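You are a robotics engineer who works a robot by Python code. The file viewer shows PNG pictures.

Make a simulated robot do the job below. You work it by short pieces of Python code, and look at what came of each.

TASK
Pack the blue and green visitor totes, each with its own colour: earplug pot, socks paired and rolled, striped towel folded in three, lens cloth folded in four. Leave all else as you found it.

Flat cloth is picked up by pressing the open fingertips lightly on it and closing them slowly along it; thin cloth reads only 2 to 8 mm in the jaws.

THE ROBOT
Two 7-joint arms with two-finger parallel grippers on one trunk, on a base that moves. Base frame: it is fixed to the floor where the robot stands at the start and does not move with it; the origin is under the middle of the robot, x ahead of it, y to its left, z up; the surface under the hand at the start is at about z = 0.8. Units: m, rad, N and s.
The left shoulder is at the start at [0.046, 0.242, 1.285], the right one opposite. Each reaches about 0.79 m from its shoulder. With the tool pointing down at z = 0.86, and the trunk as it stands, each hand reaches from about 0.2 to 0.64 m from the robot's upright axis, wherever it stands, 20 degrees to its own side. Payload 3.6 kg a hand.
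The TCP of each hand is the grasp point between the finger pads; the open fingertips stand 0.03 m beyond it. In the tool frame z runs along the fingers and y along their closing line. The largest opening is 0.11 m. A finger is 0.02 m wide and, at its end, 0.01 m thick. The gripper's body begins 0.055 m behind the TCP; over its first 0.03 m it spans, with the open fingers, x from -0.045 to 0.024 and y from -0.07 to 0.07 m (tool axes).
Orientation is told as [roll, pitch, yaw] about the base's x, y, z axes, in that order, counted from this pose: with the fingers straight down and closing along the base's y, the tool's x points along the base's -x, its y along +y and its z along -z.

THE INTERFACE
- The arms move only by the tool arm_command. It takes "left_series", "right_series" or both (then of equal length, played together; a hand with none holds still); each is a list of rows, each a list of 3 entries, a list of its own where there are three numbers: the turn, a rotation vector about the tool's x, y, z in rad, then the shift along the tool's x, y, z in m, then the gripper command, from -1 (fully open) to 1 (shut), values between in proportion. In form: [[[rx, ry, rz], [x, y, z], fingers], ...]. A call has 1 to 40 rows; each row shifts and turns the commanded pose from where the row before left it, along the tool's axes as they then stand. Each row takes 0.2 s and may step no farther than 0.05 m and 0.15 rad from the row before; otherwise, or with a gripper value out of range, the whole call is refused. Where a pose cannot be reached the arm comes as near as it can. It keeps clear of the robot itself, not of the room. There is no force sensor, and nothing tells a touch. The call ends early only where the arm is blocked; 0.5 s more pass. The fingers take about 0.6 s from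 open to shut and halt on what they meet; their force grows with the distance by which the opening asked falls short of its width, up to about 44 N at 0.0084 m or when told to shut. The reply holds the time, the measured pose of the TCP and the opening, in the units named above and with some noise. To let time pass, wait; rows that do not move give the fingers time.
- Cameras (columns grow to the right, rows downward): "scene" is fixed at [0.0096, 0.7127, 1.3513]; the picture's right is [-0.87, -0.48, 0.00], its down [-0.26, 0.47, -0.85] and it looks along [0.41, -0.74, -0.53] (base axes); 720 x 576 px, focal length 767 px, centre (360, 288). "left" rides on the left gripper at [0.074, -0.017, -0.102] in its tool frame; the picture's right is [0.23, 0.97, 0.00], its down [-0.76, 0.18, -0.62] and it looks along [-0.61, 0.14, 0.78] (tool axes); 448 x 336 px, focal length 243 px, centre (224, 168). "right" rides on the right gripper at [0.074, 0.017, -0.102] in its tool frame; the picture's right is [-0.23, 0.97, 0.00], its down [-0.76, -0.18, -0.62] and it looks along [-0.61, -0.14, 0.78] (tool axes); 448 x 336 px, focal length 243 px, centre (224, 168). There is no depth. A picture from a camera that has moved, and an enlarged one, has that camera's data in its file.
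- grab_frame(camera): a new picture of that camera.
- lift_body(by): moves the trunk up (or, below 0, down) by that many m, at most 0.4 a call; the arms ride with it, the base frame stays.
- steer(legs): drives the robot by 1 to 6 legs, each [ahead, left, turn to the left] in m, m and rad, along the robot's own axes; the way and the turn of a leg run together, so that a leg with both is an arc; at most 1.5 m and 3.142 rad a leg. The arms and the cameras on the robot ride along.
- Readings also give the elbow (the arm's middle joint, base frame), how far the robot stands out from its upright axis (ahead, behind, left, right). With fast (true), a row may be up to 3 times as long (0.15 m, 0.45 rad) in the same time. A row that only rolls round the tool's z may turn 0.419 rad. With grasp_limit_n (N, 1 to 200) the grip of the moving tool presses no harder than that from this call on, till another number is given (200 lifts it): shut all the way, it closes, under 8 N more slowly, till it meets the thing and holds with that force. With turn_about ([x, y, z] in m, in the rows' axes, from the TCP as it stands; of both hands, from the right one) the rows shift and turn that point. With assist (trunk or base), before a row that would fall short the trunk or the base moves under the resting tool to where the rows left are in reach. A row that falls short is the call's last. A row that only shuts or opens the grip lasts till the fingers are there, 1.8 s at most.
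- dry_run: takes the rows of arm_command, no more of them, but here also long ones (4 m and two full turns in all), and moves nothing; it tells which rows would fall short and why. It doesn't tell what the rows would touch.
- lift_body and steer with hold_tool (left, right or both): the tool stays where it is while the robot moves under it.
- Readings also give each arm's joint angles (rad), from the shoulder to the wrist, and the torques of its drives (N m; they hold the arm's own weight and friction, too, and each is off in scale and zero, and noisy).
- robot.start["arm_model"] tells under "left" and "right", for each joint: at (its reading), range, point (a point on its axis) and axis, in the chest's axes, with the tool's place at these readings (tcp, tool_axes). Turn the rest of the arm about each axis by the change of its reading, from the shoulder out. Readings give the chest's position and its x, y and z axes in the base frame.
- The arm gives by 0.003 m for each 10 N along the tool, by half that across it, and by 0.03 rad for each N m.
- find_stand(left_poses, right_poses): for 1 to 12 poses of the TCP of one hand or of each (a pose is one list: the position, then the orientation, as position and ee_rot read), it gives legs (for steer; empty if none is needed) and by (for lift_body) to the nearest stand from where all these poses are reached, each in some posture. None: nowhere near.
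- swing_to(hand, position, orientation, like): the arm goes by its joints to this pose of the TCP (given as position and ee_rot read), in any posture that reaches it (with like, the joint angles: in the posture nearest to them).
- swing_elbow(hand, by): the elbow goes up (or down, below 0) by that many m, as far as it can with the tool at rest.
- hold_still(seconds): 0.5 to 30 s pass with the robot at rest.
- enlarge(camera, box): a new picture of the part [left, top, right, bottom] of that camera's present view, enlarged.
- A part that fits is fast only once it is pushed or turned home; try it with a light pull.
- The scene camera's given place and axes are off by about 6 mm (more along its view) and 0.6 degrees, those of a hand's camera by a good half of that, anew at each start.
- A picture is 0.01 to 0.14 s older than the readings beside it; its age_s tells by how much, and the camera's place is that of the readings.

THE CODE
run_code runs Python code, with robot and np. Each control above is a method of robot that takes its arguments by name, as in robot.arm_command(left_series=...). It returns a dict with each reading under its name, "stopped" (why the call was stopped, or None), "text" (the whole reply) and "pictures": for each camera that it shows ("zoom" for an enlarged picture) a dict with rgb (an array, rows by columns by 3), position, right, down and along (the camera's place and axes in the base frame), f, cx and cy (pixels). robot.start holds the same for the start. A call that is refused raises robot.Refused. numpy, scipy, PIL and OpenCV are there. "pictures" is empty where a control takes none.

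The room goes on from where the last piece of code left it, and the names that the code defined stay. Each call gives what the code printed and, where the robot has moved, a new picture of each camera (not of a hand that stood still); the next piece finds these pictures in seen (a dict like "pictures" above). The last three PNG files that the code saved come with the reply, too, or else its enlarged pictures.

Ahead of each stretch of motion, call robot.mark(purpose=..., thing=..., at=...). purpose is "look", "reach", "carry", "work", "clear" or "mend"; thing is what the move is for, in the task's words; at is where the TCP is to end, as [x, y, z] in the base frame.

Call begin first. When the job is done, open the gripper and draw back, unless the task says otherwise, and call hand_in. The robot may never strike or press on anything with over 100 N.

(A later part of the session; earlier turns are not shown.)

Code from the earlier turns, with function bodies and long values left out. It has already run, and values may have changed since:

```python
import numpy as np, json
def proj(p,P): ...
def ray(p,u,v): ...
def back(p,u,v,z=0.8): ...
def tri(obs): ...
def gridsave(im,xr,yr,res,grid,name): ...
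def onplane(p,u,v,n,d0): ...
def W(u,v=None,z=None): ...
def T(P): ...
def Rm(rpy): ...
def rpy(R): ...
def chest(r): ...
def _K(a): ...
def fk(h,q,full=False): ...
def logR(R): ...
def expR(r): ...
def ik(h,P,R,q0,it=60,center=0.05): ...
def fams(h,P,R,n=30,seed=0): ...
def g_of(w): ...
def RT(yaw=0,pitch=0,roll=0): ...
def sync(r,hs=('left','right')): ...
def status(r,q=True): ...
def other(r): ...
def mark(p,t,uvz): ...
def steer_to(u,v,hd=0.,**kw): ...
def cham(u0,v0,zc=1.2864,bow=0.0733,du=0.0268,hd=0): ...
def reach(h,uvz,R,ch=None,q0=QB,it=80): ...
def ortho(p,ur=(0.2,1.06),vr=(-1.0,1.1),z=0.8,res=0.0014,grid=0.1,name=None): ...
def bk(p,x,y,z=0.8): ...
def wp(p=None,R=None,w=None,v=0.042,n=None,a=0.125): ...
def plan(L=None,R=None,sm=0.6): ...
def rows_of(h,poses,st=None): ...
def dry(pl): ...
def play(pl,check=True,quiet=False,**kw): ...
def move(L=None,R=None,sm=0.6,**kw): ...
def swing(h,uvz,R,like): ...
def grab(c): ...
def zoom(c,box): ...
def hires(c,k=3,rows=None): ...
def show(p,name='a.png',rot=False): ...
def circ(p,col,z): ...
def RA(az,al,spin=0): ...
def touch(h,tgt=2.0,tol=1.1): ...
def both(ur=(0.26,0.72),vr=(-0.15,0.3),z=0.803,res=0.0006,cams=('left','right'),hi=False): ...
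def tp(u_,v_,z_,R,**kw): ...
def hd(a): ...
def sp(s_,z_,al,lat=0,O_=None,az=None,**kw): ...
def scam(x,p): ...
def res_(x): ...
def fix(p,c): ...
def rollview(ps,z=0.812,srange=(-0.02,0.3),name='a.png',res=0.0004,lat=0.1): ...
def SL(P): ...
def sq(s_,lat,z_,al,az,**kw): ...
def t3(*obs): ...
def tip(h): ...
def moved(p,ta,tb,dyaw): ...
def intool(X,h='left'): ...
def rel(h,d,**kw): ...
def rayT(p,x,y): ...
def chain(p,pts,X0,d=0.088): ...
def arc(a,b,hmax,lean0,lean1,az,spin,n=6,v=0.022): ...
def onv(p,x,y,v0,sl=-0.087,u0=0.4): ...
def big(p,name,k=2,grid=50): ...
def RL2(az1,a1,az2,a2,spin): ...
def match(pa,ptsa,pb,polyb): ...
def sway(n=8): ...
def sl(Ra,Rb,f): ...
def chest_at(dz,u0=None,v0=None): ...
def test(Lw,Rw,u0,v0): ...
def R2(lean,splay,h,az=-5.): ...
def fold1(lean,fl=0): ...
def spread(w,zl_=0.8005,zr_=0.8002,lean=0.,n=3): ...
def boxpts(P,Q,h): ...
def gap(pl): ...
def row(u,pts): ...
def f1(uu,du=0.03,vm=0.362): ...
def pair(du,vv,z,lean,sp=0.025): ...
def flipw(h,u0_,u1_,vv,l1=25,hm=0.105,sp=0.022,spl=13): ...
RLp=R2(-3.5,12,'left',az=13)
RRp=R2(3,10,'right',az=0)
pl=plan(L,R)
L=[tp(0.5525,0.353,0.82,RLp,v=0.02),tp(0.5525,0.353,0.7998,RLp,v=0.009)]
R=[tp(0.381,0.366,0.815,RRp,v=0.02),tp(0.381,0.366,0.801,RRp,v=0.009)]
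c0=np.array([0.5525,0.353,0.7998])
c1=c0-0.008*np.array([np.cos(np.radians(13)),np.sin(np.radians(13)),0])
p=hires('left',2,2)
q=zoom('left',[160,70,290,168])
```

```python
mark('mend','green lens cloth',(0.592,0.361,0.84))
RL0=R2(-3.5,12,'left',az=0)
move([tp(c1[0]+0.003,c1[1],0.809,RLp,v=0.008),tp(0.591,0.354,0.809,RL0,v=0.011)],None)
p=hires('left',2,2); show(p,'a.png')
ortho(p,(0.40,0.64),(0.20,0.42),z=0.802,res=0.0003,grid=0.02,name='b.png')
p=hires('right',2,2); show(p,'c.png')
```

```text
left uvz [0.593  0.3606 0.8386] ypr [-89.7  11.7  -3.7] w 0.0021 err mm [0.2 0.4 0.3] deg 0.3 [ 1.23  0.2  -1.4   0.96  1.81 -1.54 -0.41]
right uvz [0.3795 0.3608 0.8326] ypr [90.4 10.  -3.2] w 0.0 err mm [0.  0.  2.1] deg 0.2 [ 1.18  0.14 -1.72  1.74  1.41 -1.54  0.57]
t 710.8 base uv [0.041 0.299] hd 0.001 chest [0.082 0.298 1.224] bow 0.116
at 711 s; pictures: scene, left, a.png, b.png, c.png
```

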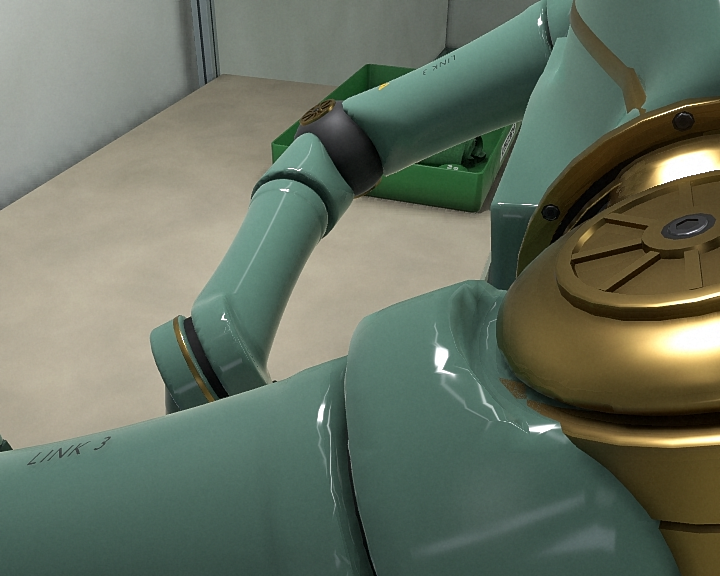

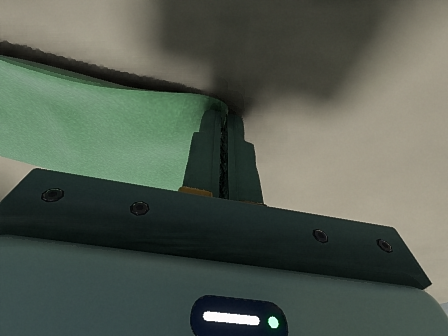

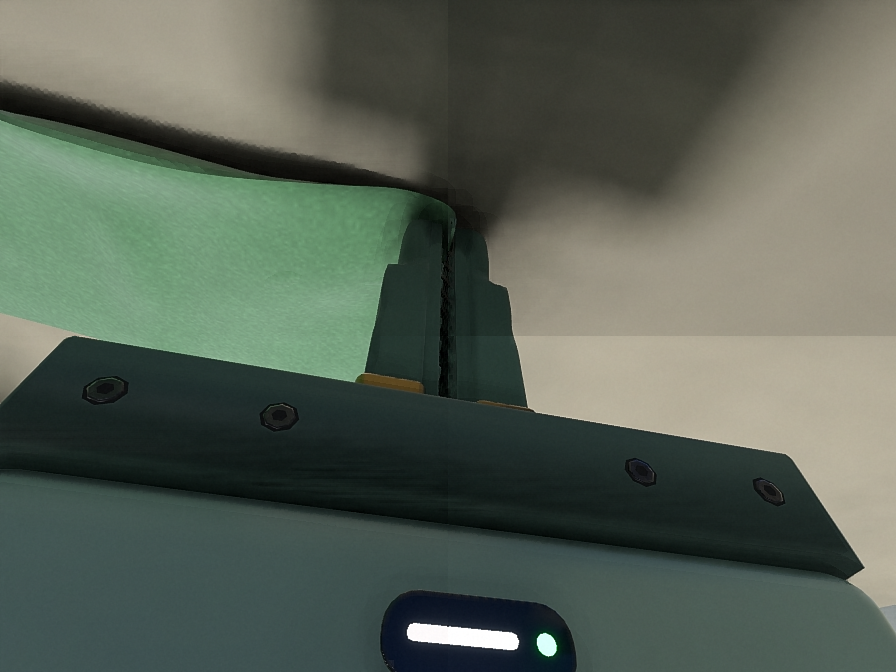

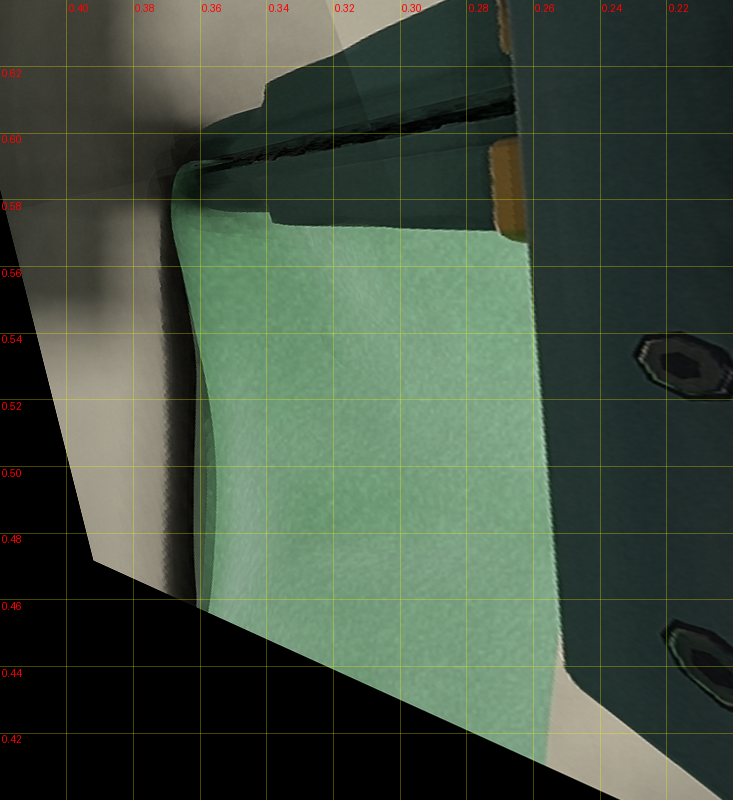

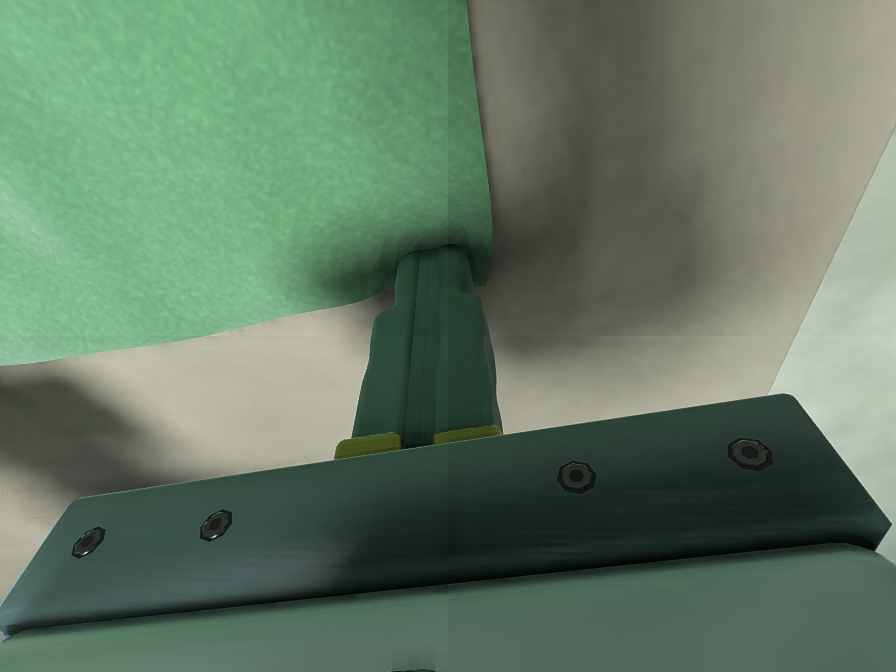

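```python
mark('reach','green lens cloth',(0.50,0.24,0.92))
RR0=R2(-3.5,13,'right',az=0)
pl=plan([None,None,None],[tp(0.381,0.362,0.825,RRp,v=0.015),tp(0.42,0.285,0.88,R2(0,12,'right',az=0),w=0.015),tp(0.50,0.245,0.89,RR0,w=0.028)]);print(gap(pl))
play({'right':pl['right']})
p=hires('right',2,2); show(p,'a.png')
ortho(p,(0.32,0.66),(0.18,0.42),z=0.802,res=0.0004,grid=0.02,name='b.png')
```

```text
[0.08  0.079 0.072 0.058 0.051 0.037 0.051 0.057]
left uvz [0.593  0.3603 0.8378] ypr [-89.6  11.7  -3.7] w 0.0021 err mm [ 0.2  0.1 -0.5] deg 0.3 [ 1.23  0.2  -1.4   0.96  1.81 -1.53 -0.4 ]
right uvz [0.5014 0.2384 0.9192] ypr [89.5 13.   3.7] w 0.0281 err mm [-0.4  0.2  0. ] deg 0.2 [ 1.35  0.47 -1.5   1.66  1.89 -1.59  0.06]
t 713.2 base uv [0.041 0.299] hd 0.001 chest [0.082 0.299 1.224] bow 0.117
at 713 s; pictures: scene, right, a.png, b.png
```

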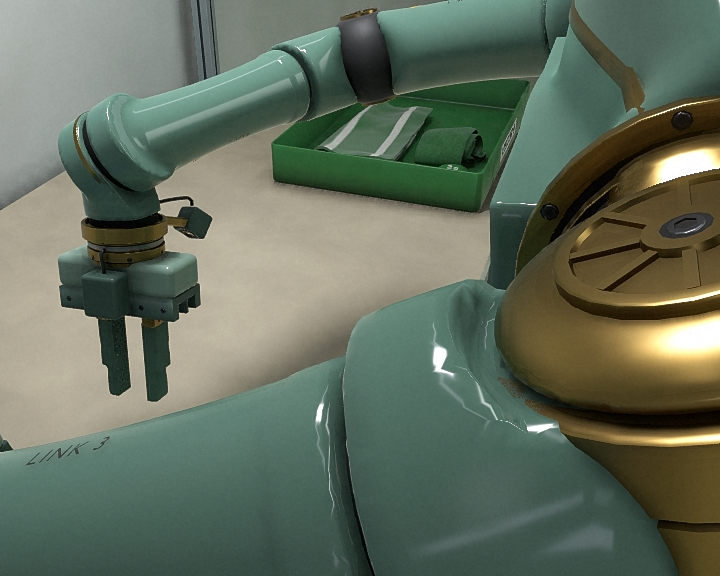

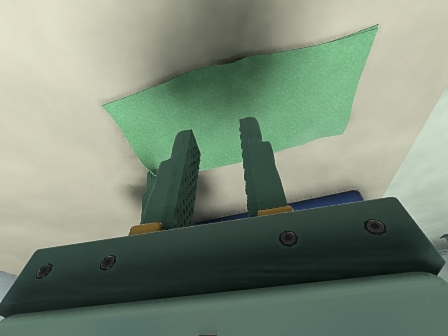

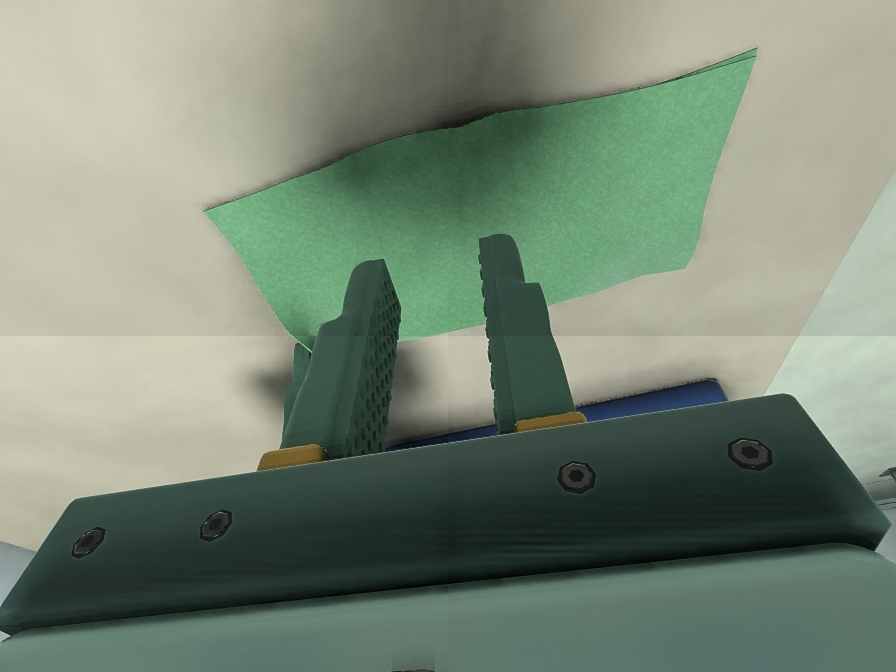

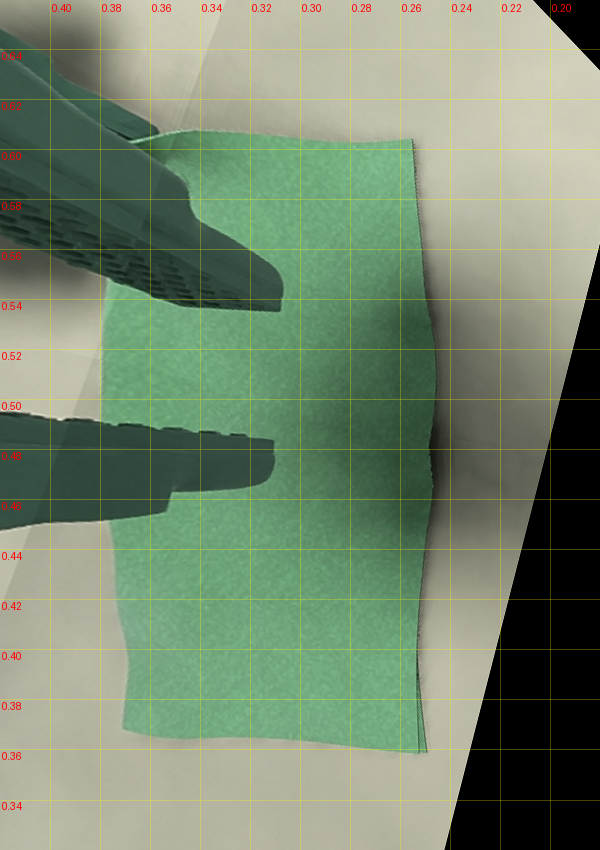

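```python
mark('reach','green lens cloth',(0.596,0.264,0.83))
RR0=R2(-3.8,13.5,'right',az=0)
pl=plan([None,None,None],[tp(0.585,0.262,0.85,RR0,v=0.03),tp(0.594,0.271,0.818,RR0,v=0.02),tp(0.594,0.271,0.7998,RR0,v=0.009)]);print(gap(pl))
if gap(pl).min()>0.011:
    play({'right':pl['right']})
    p=hires('right',2,2); show(p,'a.png')
    ortho(p,(0.52,0.66),(0.22,0.36),z=0.801,res=0.0002,grid=0.02,name='b.png')
```

```text
[0.056 0.048 0.04  0.033 0.03  0.02  0.015 0.016 0.017]
left uvz [0.5921 0.3602 0.8386] ypr [-89.7  11.8  -3.6] w 0.0021 err mm [-0.7 -0.   0.3] deg 0.2 [ 1.23  0.2  -1.4   0.96  1.81 -1.53 -0.4 ]
right uvz [0.5956 0.2641 0.8323] ypr [89.7 13.5  3.7] w 0.0278 err mm [-0.4  0.1  3.4] deg 0.2 [ 1.24  0.11 -1.41  0.85  1.82 -1.48 -0.46]
t 715.3 base uv [0.041 0.299] hd 0.001 chest [0.081 0.298 1.224] bow 0.115
at 715 s; pictures: scene, right, a.png, b.png
```

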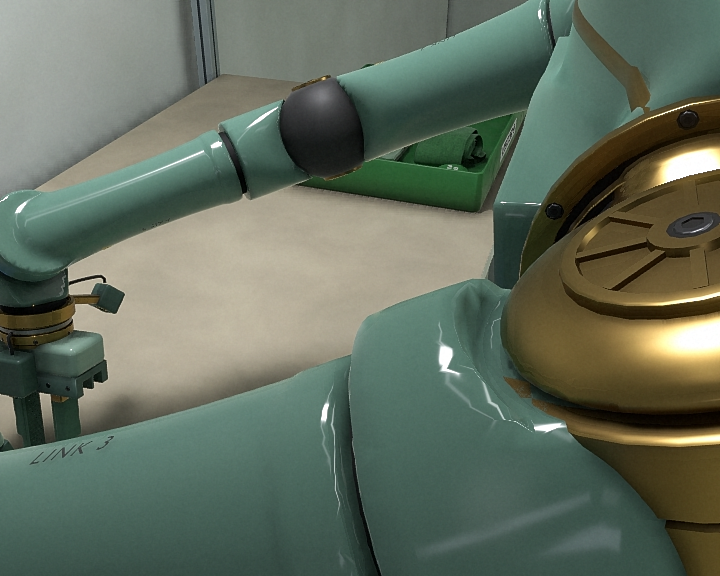

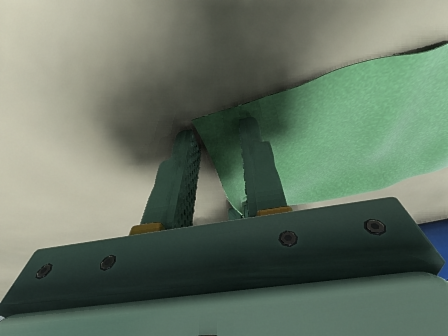

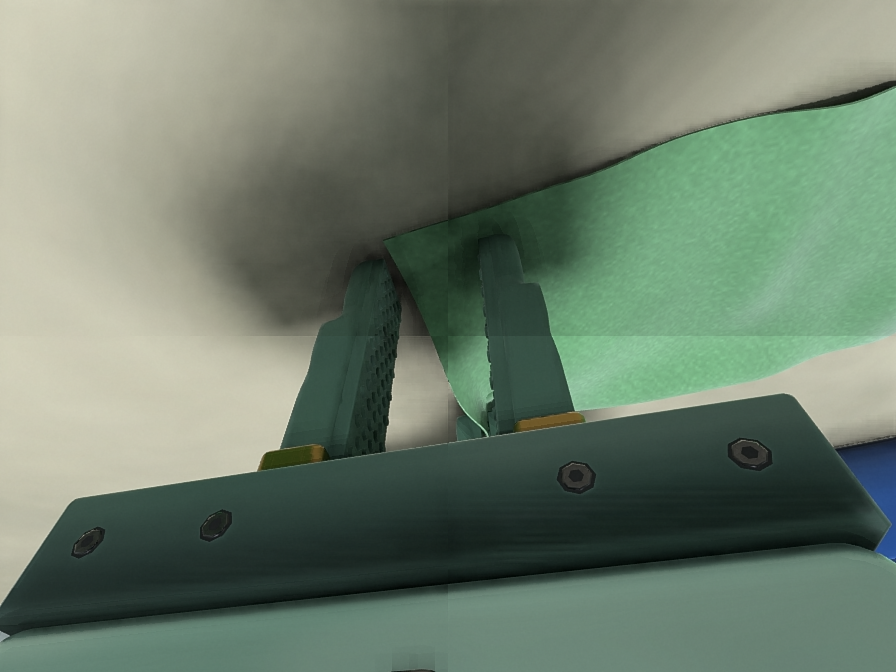

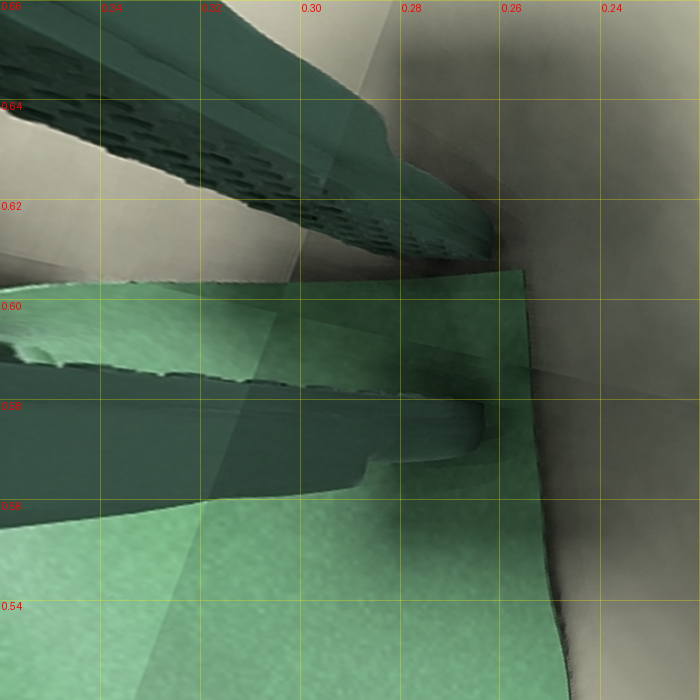

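```python
mark('work','green lens cloth',(0.588,0.264,0.83))
move(None,[wp(w=0.022,n=2),tp(0.586,0.271,0.7998,RR0,w=0.0,n=6),wp(n=2)],sm=0)
p=hires('right',2,2); show(p,'a.png')
q=zoom('right',[150,80,280,178]); big(q,'b.png',2)
```

```text
left uvz [0.5925 0.3602 0.8381] ypr [-89.7  11.8  -3.7] w 0.0021 err mm [-0.4  0.  -0.2] deg 0.3 [ 1.23  0.2  -1.4   0.96  1.81 -1.53 -0.4 ]
right uvz [0.5891 0.2646 0.8332] ypr [89.6 13.9  3.7] w 0.0031 err mm [1.1 0.6 4.3] deg 0.5 [ 1.23  0.14 -1.41  0.92  1.81 -1.48 -0.42]
t 718.2 base uv [0.041 0.299] hd 0.001 chest [0.082 0.299 1.224] bow 0.116
at 718 s; pictures: scene, right, a.png, b.png
```

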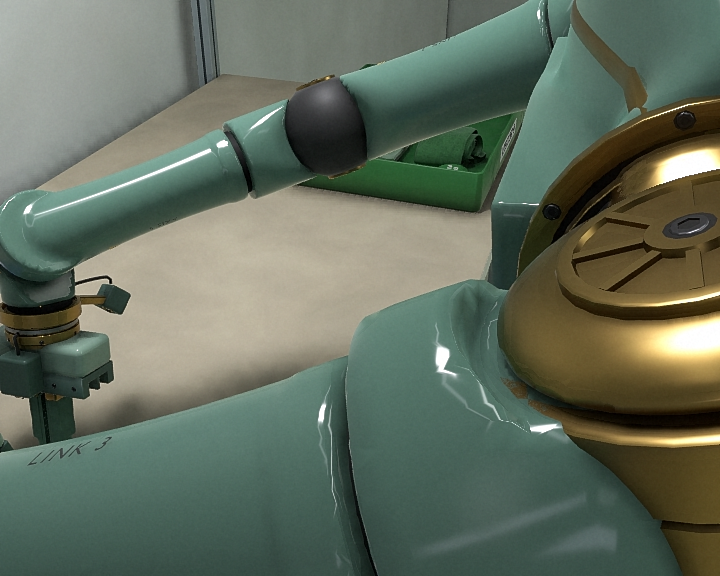

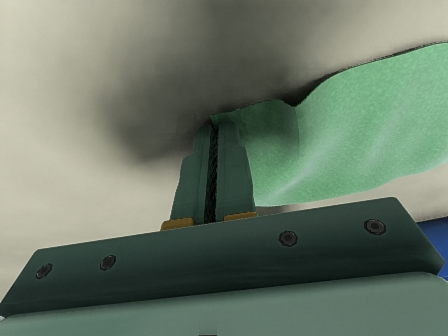

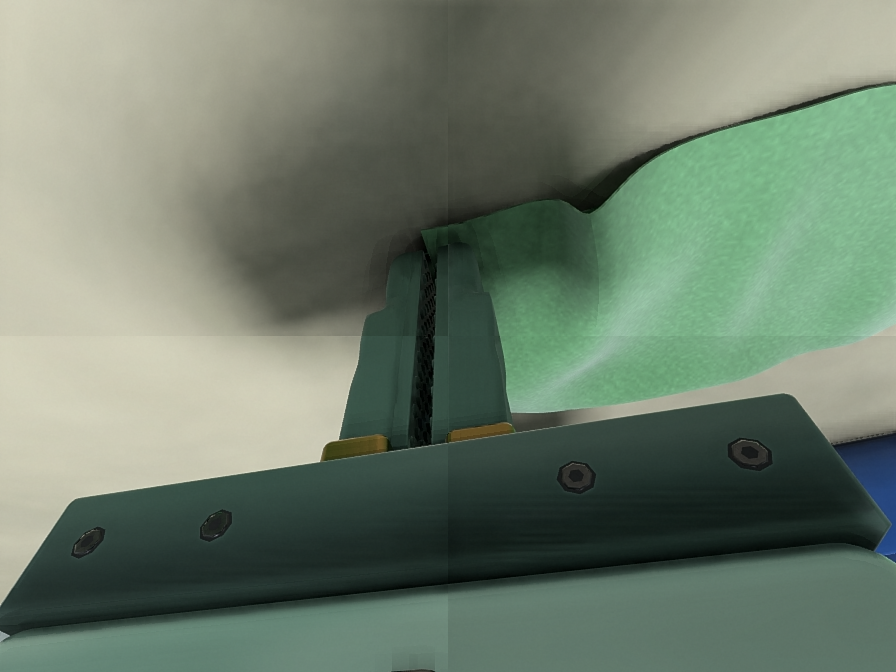

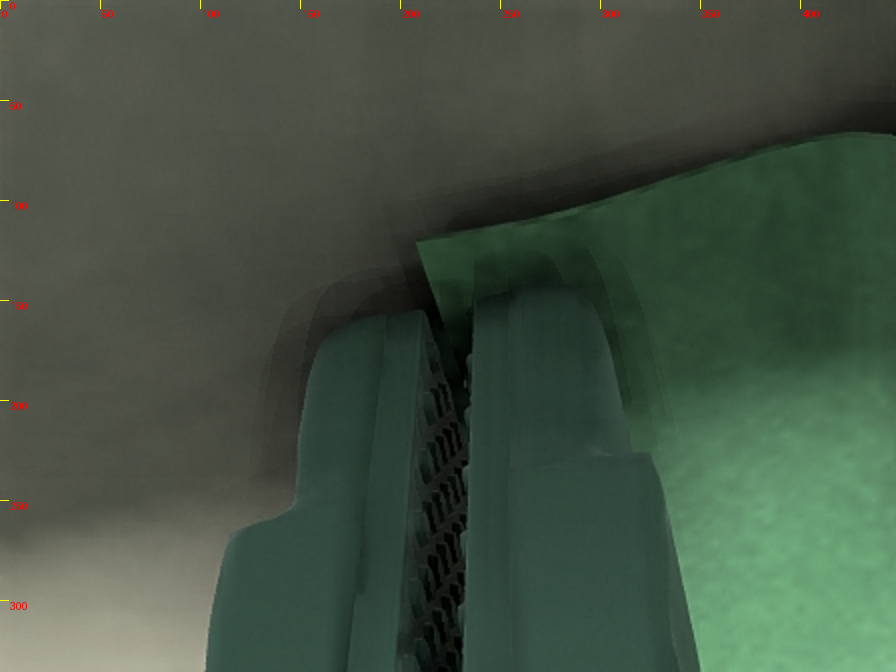

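```python
mark('mend','green lens cloth',(0.59,0.264,0.843))
move([tp(0.589,0.354,0.825,RL0,v=0.008)],[tp(0.588,0.271,0.814,RR0,v=0.008)])
p=hires('right',2,2); show(p,'a.png')
q=zoom('right',[150,80,280,178]); big(q,'b.png',2)
```

```text
left uvz [0.5913 0.3608 0.8541] ypr [-89.6  11.8  -3.7] w 0.0021 err mm [ 0.5  0.5 -0.2] deg 0.3 [ 1.25  0.22 -1.4   1.03  1.83 -1.57 -0.35]
right uvz [0.5898 0.2642 0.8432] ypr [89.5 13.6  3.8] w 0.0018 err mm [-0.2  0.2  0.1] deg 0.1 [ 1.24  0.16 -1.41  0.95  1.82 -1.5  -0.39]
t 719.5 base uv [0.041 0.299] hd 0.001 chest [0.082 0.299 1.224] bow 0.117
at 719 s; pictures: scene, right, left, a.png, b.png
```

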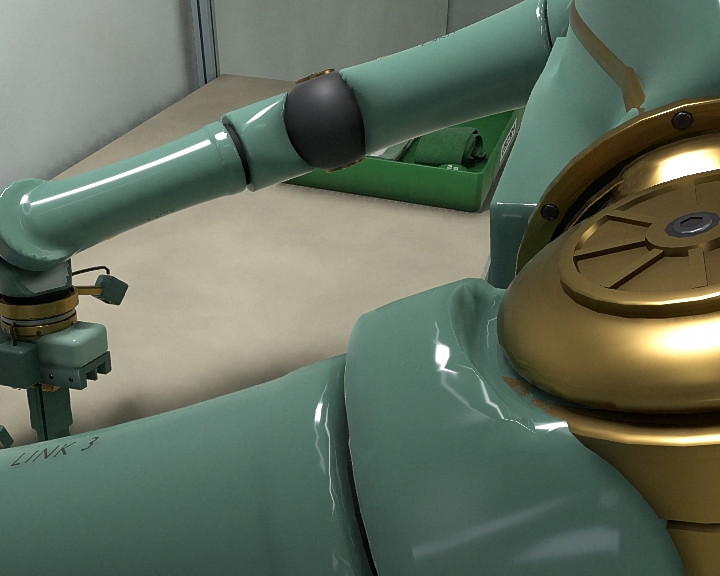

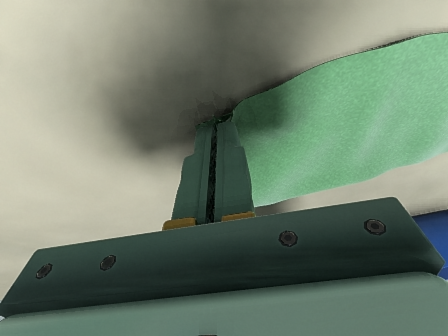

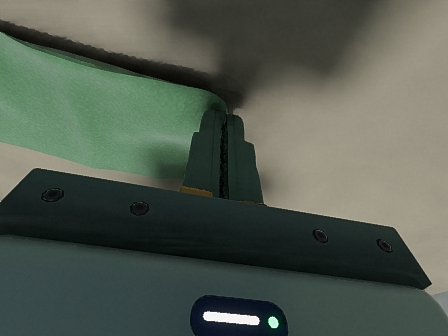

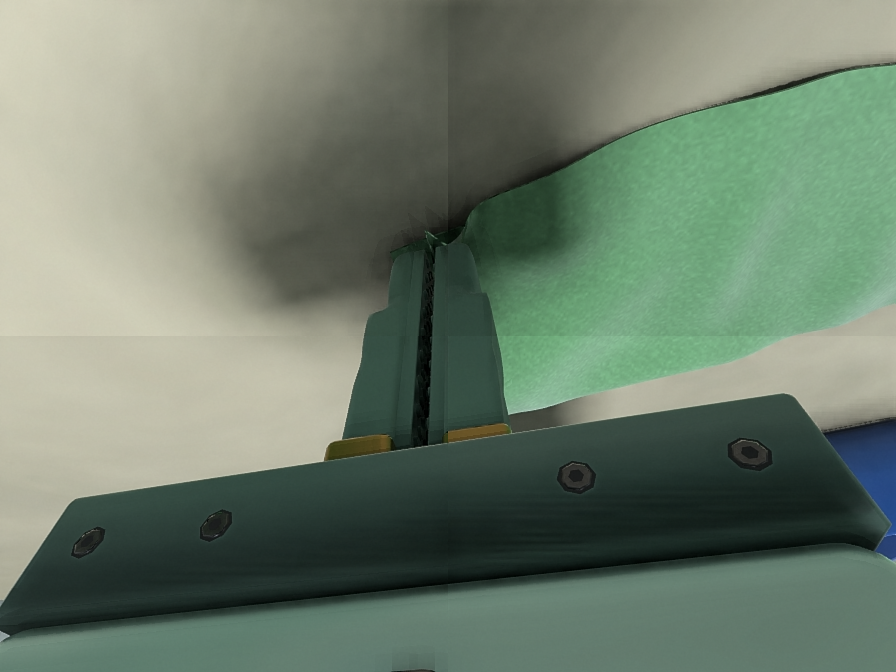

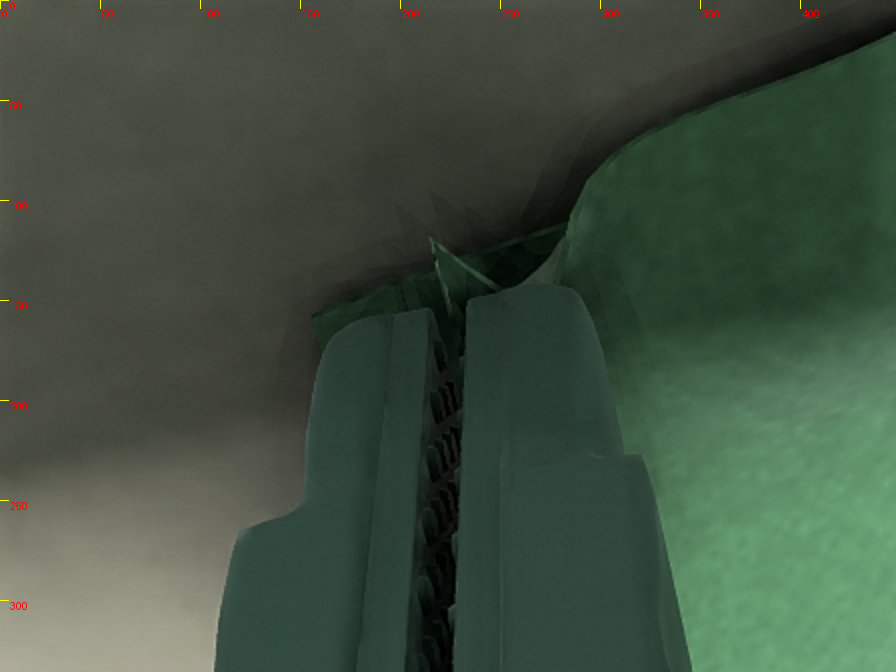

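```python
mark('mend','green lens cloth',(0.593,0.26,0.87))
RL1=R2(-2,18,'left',az=0);RR1=R2(-3,15,'right',az=0)
L=[None,None,tp(0.582,0.353,0.85,RL1,v=0.012)]
R=[wp(w=0.02,n=2),wp(w=0.032,n=1),tp(0.592,0.262,0.845,RR1,v=0.015)]
pl=plan(L,R);print(gap(pl))
play(pl)
p=hires('right',2,2); show(p,'a.png')
q=zoom('right',[130,50,330,200]); big(q,'b.png',2)
p=hires('left',2,2); show(p,'c.png')
```

```text
[0.018 0.018 0.018 0.019 0.027 0.037 0.042]
left uvz [0.5834 0.3624 0.8786] ypr [-89.7  17.9  -2.2] w 0.0021 err mm [0.4 0.2 0.1] deg 0.2 [ 1.24  0.33 -1.35  1.2   1.84 -1.52 -0.34]
right uvz [0.5942 0.2541 0.8749] ypr [89.7 14.8  3.1] w 0.0317 err mm [ 0.7 -0.1  1. ] deg 0.3 [ 1.28  0.22 -1.39  1.05  1.86 -1.55 -0.34]
t 722.1 base uv [0.041 0.299] hd 0.001 chest [0.082 0.299 1.224] bow 0.117
at 722 s; pictures: scene, right, left, a.png, b.png, c.png
```

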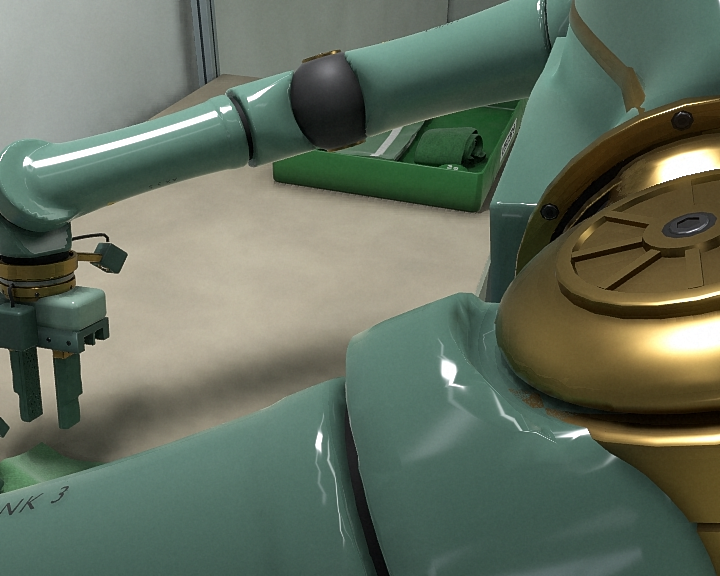

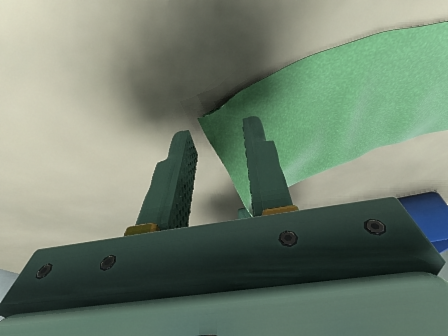

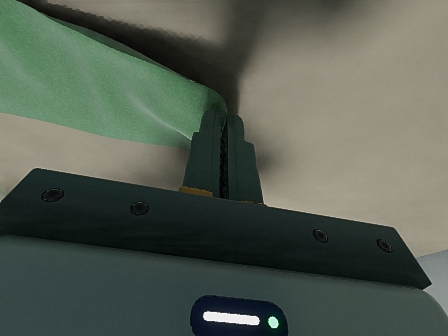

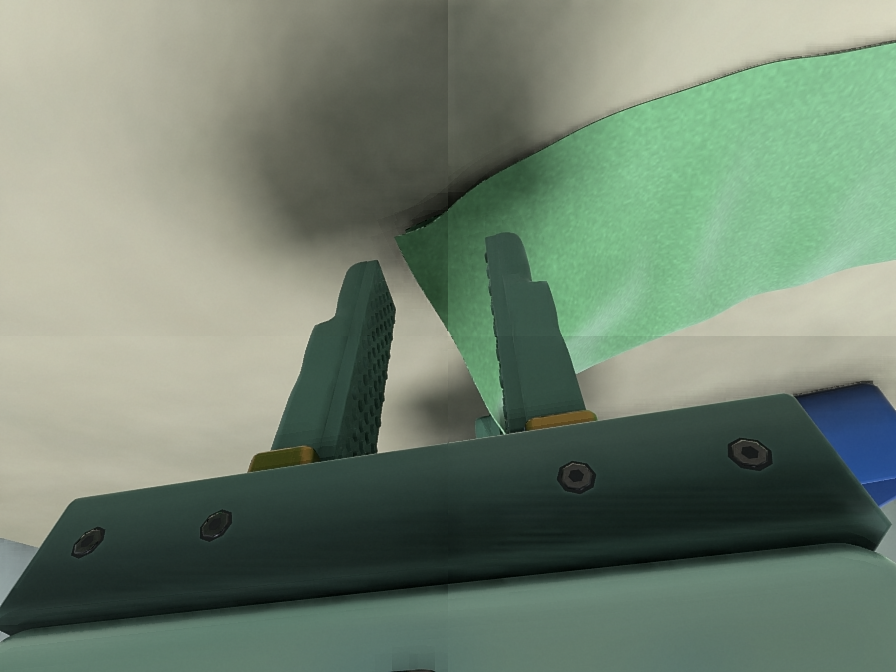

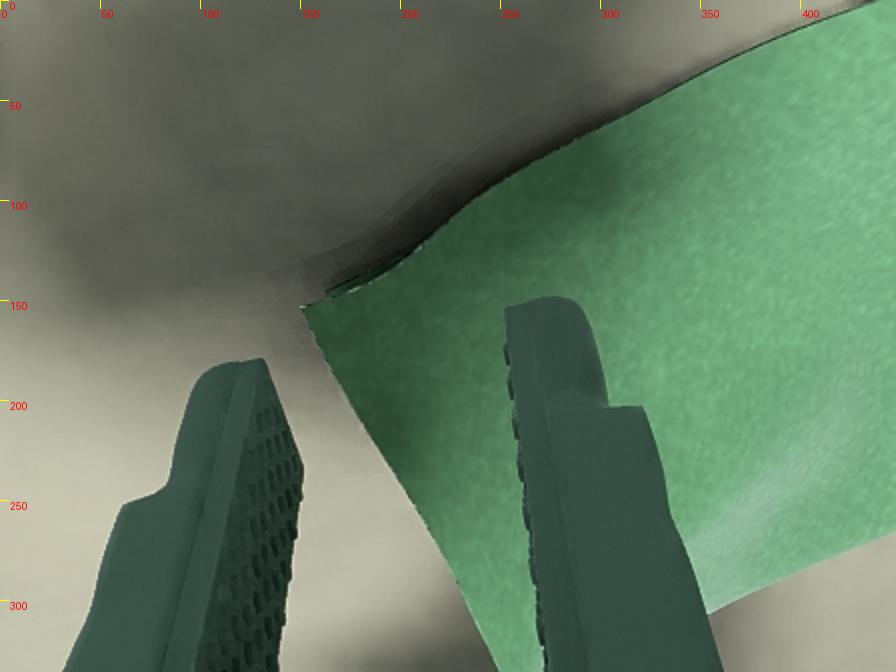

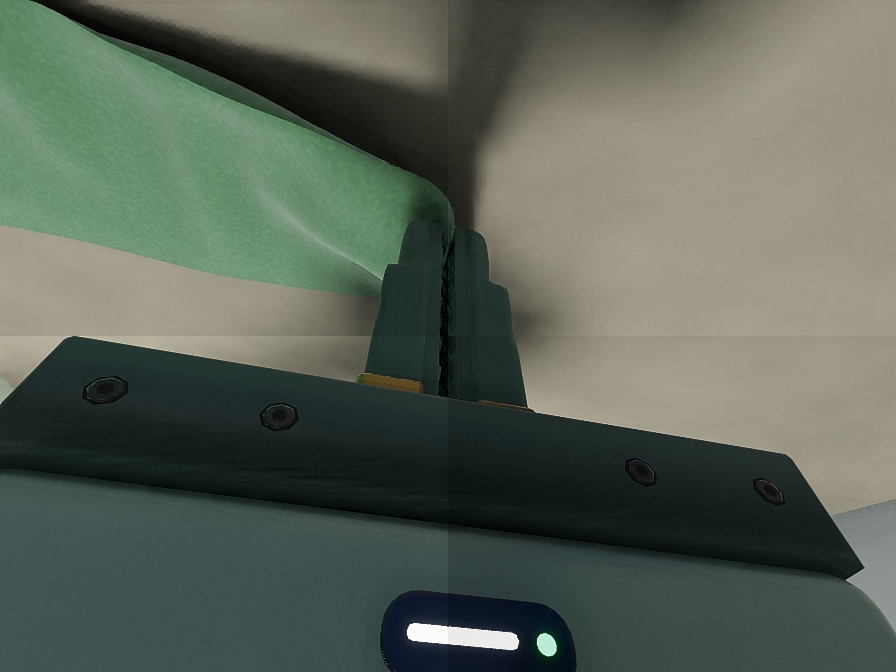

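```python
qs=zoom('scene',[0,400,120,496]); show(qs,'a.png')
qr=zoom('right',[170,85,250,145]); big(qr,'b.png',2)
pr=hires('right',2,2)
ortho(pr,(0.50,0.66),(0.22,0.40),z=0.801,res=0.0002,grid=0.02,name='c.png')
```

```text
at 722 s; pictures: a.png, b.png, c.png
```

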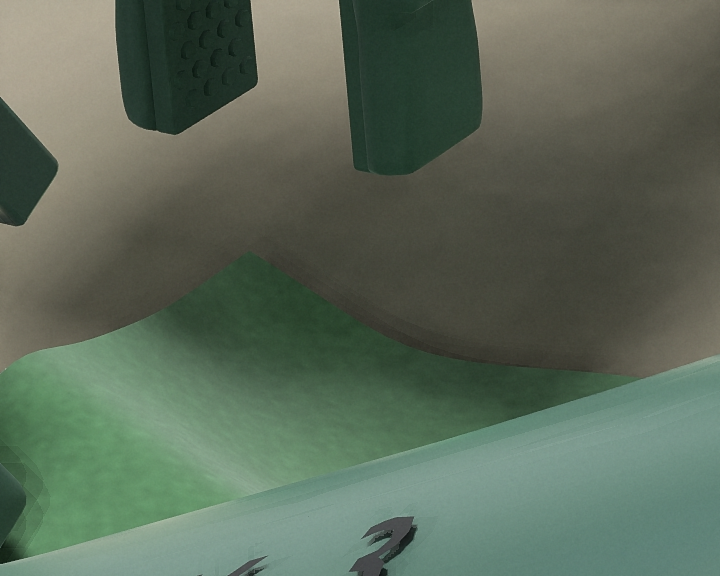

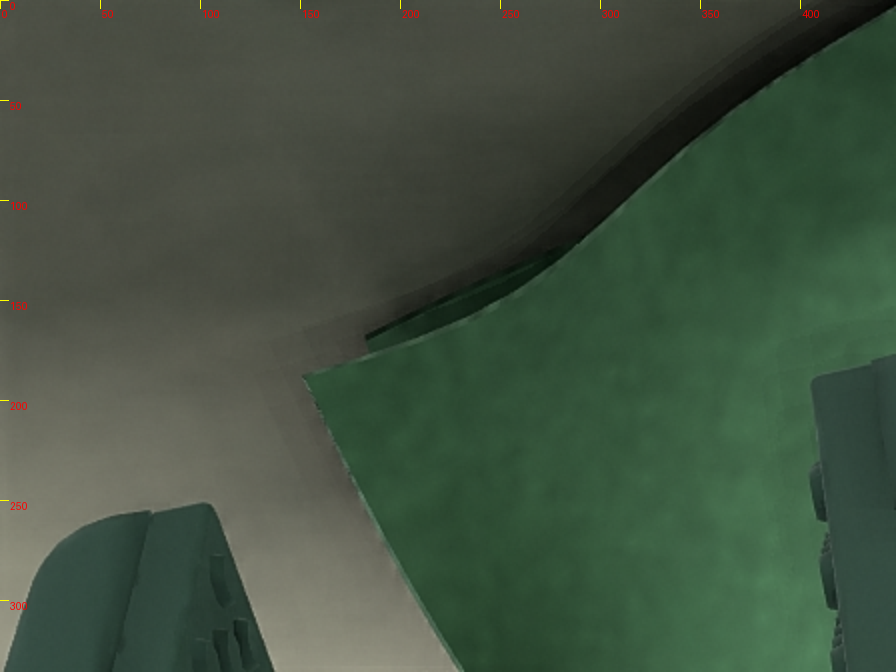

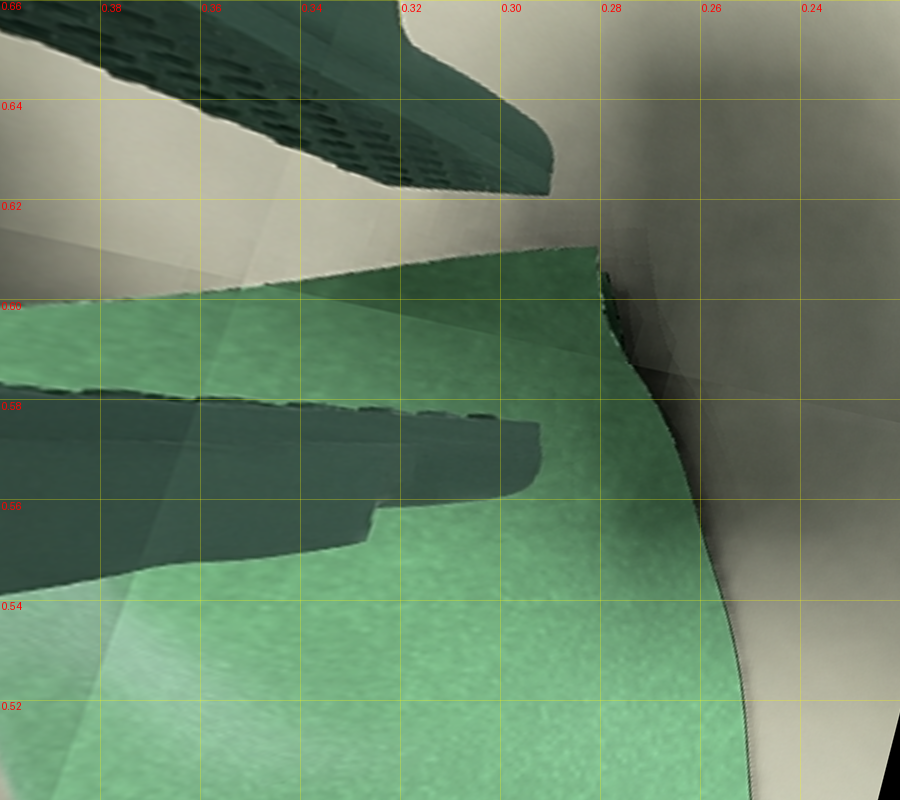

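```python
print('corner',t3((qs,250,251),(qr,151.5,188)))
print('far finger outer pad corner',t3((qs,257,80),(qr,104,252)),'tips',tip('right'))
for z in (0.801,0.806,0.812,0.82): print(z,bk(qr,151.5,188,z),bk(qr,183,169,z))
```

```text
corner (array([0.6058, 0.2638, 0.8207]), [[-5.7, -1.5], [5.0, -5.4]])
far finger outer pad corner (array([0.608 , 0.2504, 0.8452]), [[-4.7, -1.6], [4.9, -5.2]]) tips [0.592 0.262 0.845]
0.801 [0.6108 0.2807 0.801 ] [0.6056 0.2787 0.801 ]
0.806 [0.6097 0.2766 0.806 ] [0.6047 0.2747 0.806 ]
0.812 [0.6085 0.2716 0.812 ] [0.6036 0.2698 0.812 ]
0.82 [0.6067 0.265  0.82  ] [0.6022 0.2633 0.82  ]
at 722 s; pictures: none, as the robot has not moved
```

```python
mark('reach','green lens cloth',(0.598,0.272,0.832))
RR1=R2(-2,14,'right',az=0)
pl=plan([None,None],[tp(0.597,0.279,0.832,RR1,v=0.012),tp(0.597,0.28,0.8035,RR1,v=0.01)]);print(gap(pl))
if gap(pl).min()>0.011:
    play({'right':pl['right']})
    p=hires('right',2,2); show(p,'a.png')
    q=zoom('right',[150,80,280,178]); big(q,'b.png',2)
    qs=zoom('scene',[0,400,120,496]); show(qs,'c.png')
```

```text
[0.039 0.034 0.03  0.026 0.026 0.027]
left uvz [0.5834 0.3623 0.8786] ypr [-89.7  17.9  -2.3] w 0.0021 err mm [0.4 0.1 0.1] deg 0.3 [ 1.24  0.33 -1.35  1.2   1.85 -1.52 -0.34]
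right uvz [0.5978 0.2731 0.8332] ypr [89.6 14.1  2.1] w 0.0317 err mm [-0.3  0.3  0.6] deg 0.2 [ 1.23  0.11 -1.39  0.87  1.77 -1.46 -0.44]
t 723.8 base uv [0.041 0.299] hd 0.001 chest [0.082 0.299 1.224] bow 0.117
at 724 s; pictures: scene, right, a.png, b.png, c.png
```

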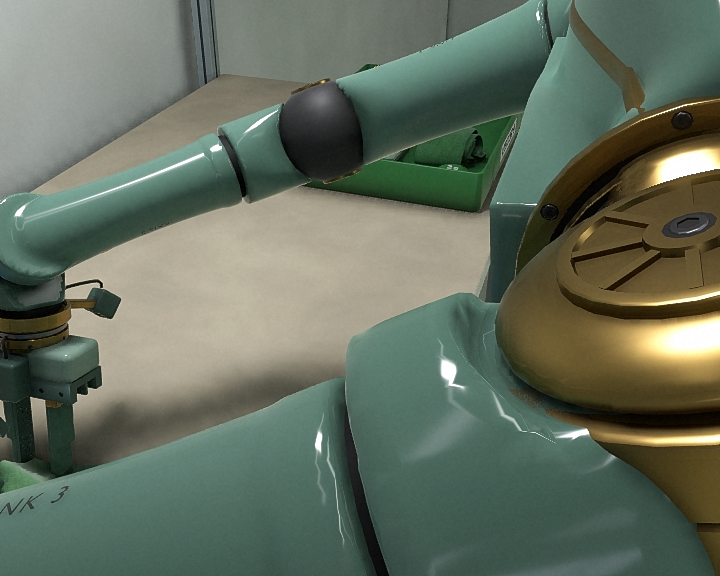

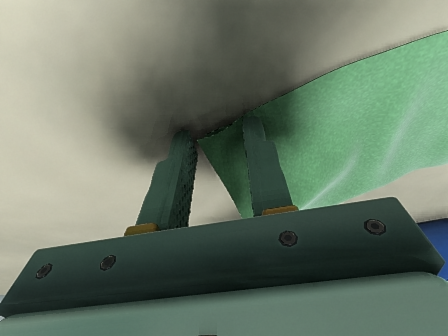

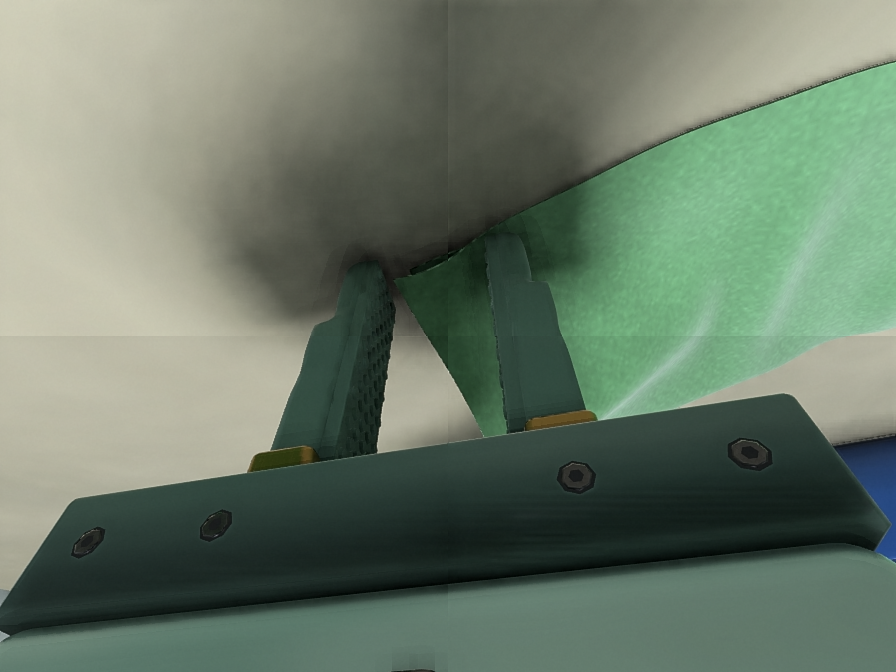

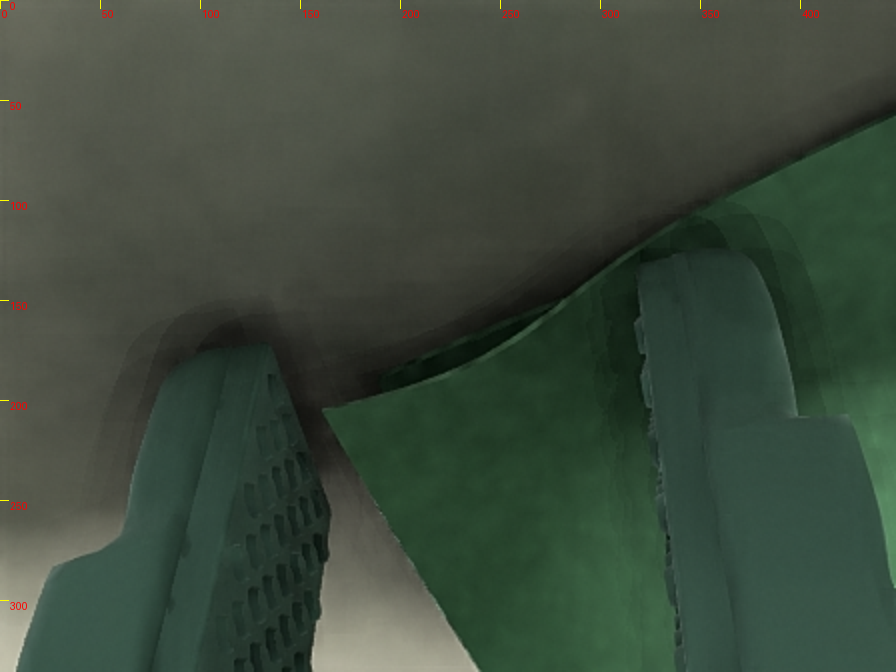

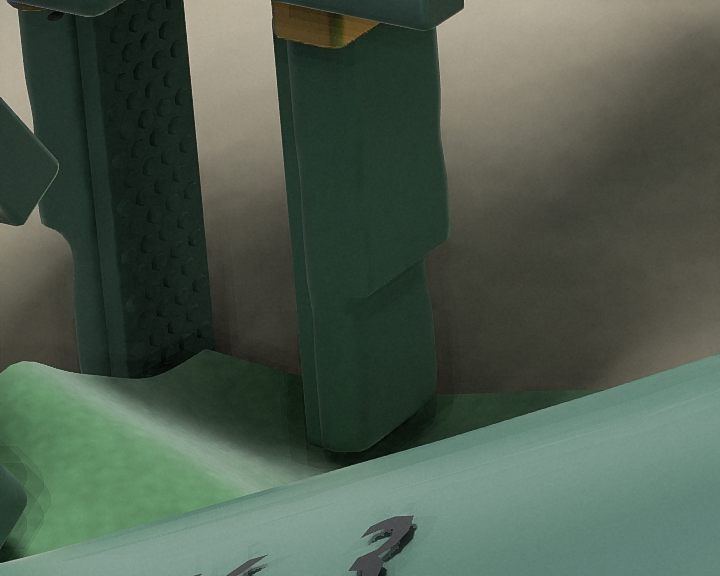

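```python
mark('work','green lens cloth',(0.588,0.272,0.832))
move(None,[tp(0.597,0.28,0.8025,RR1,w=0.025,n=2),tp(0.587,0.28,0.8025,RR1,w=0.0,n=6),wp(n=2)],sm=0)
p=hires('right',2,2); show(p,'a.png')
q=zoom('right',[150,80,280,178]); big(q,'b.png',2)
qs=zoom('scene',[0,400,120,496]); show(qs,'c.png')
```

```text
left uvz [0.5834 0.3623 0.8786] ypr [-89.7  17.9  -2.3] w 0.0021 err mm [0.4 0.1 0.1] deg 0.3 [ 1.24  0.33 -1.35  1.2   1.85 -1.52 -0.34]
right uvz [0.5881 0.2727 0.8318] ypr [89.5 14.1  2. ] w 0.0018 err mm [ 0.1 -0.   0.2] deg 0.3 [ 1.22  0.14 -1.4   0.96  1.75 -1.45 -0.39]
t 726.0 base uv [0.041 0.299] hd 0.001 chest [0.082 0.299 1.224] bow 0.117
at 726 s; pictures: scene, right, a.png, b.png, c.png
```

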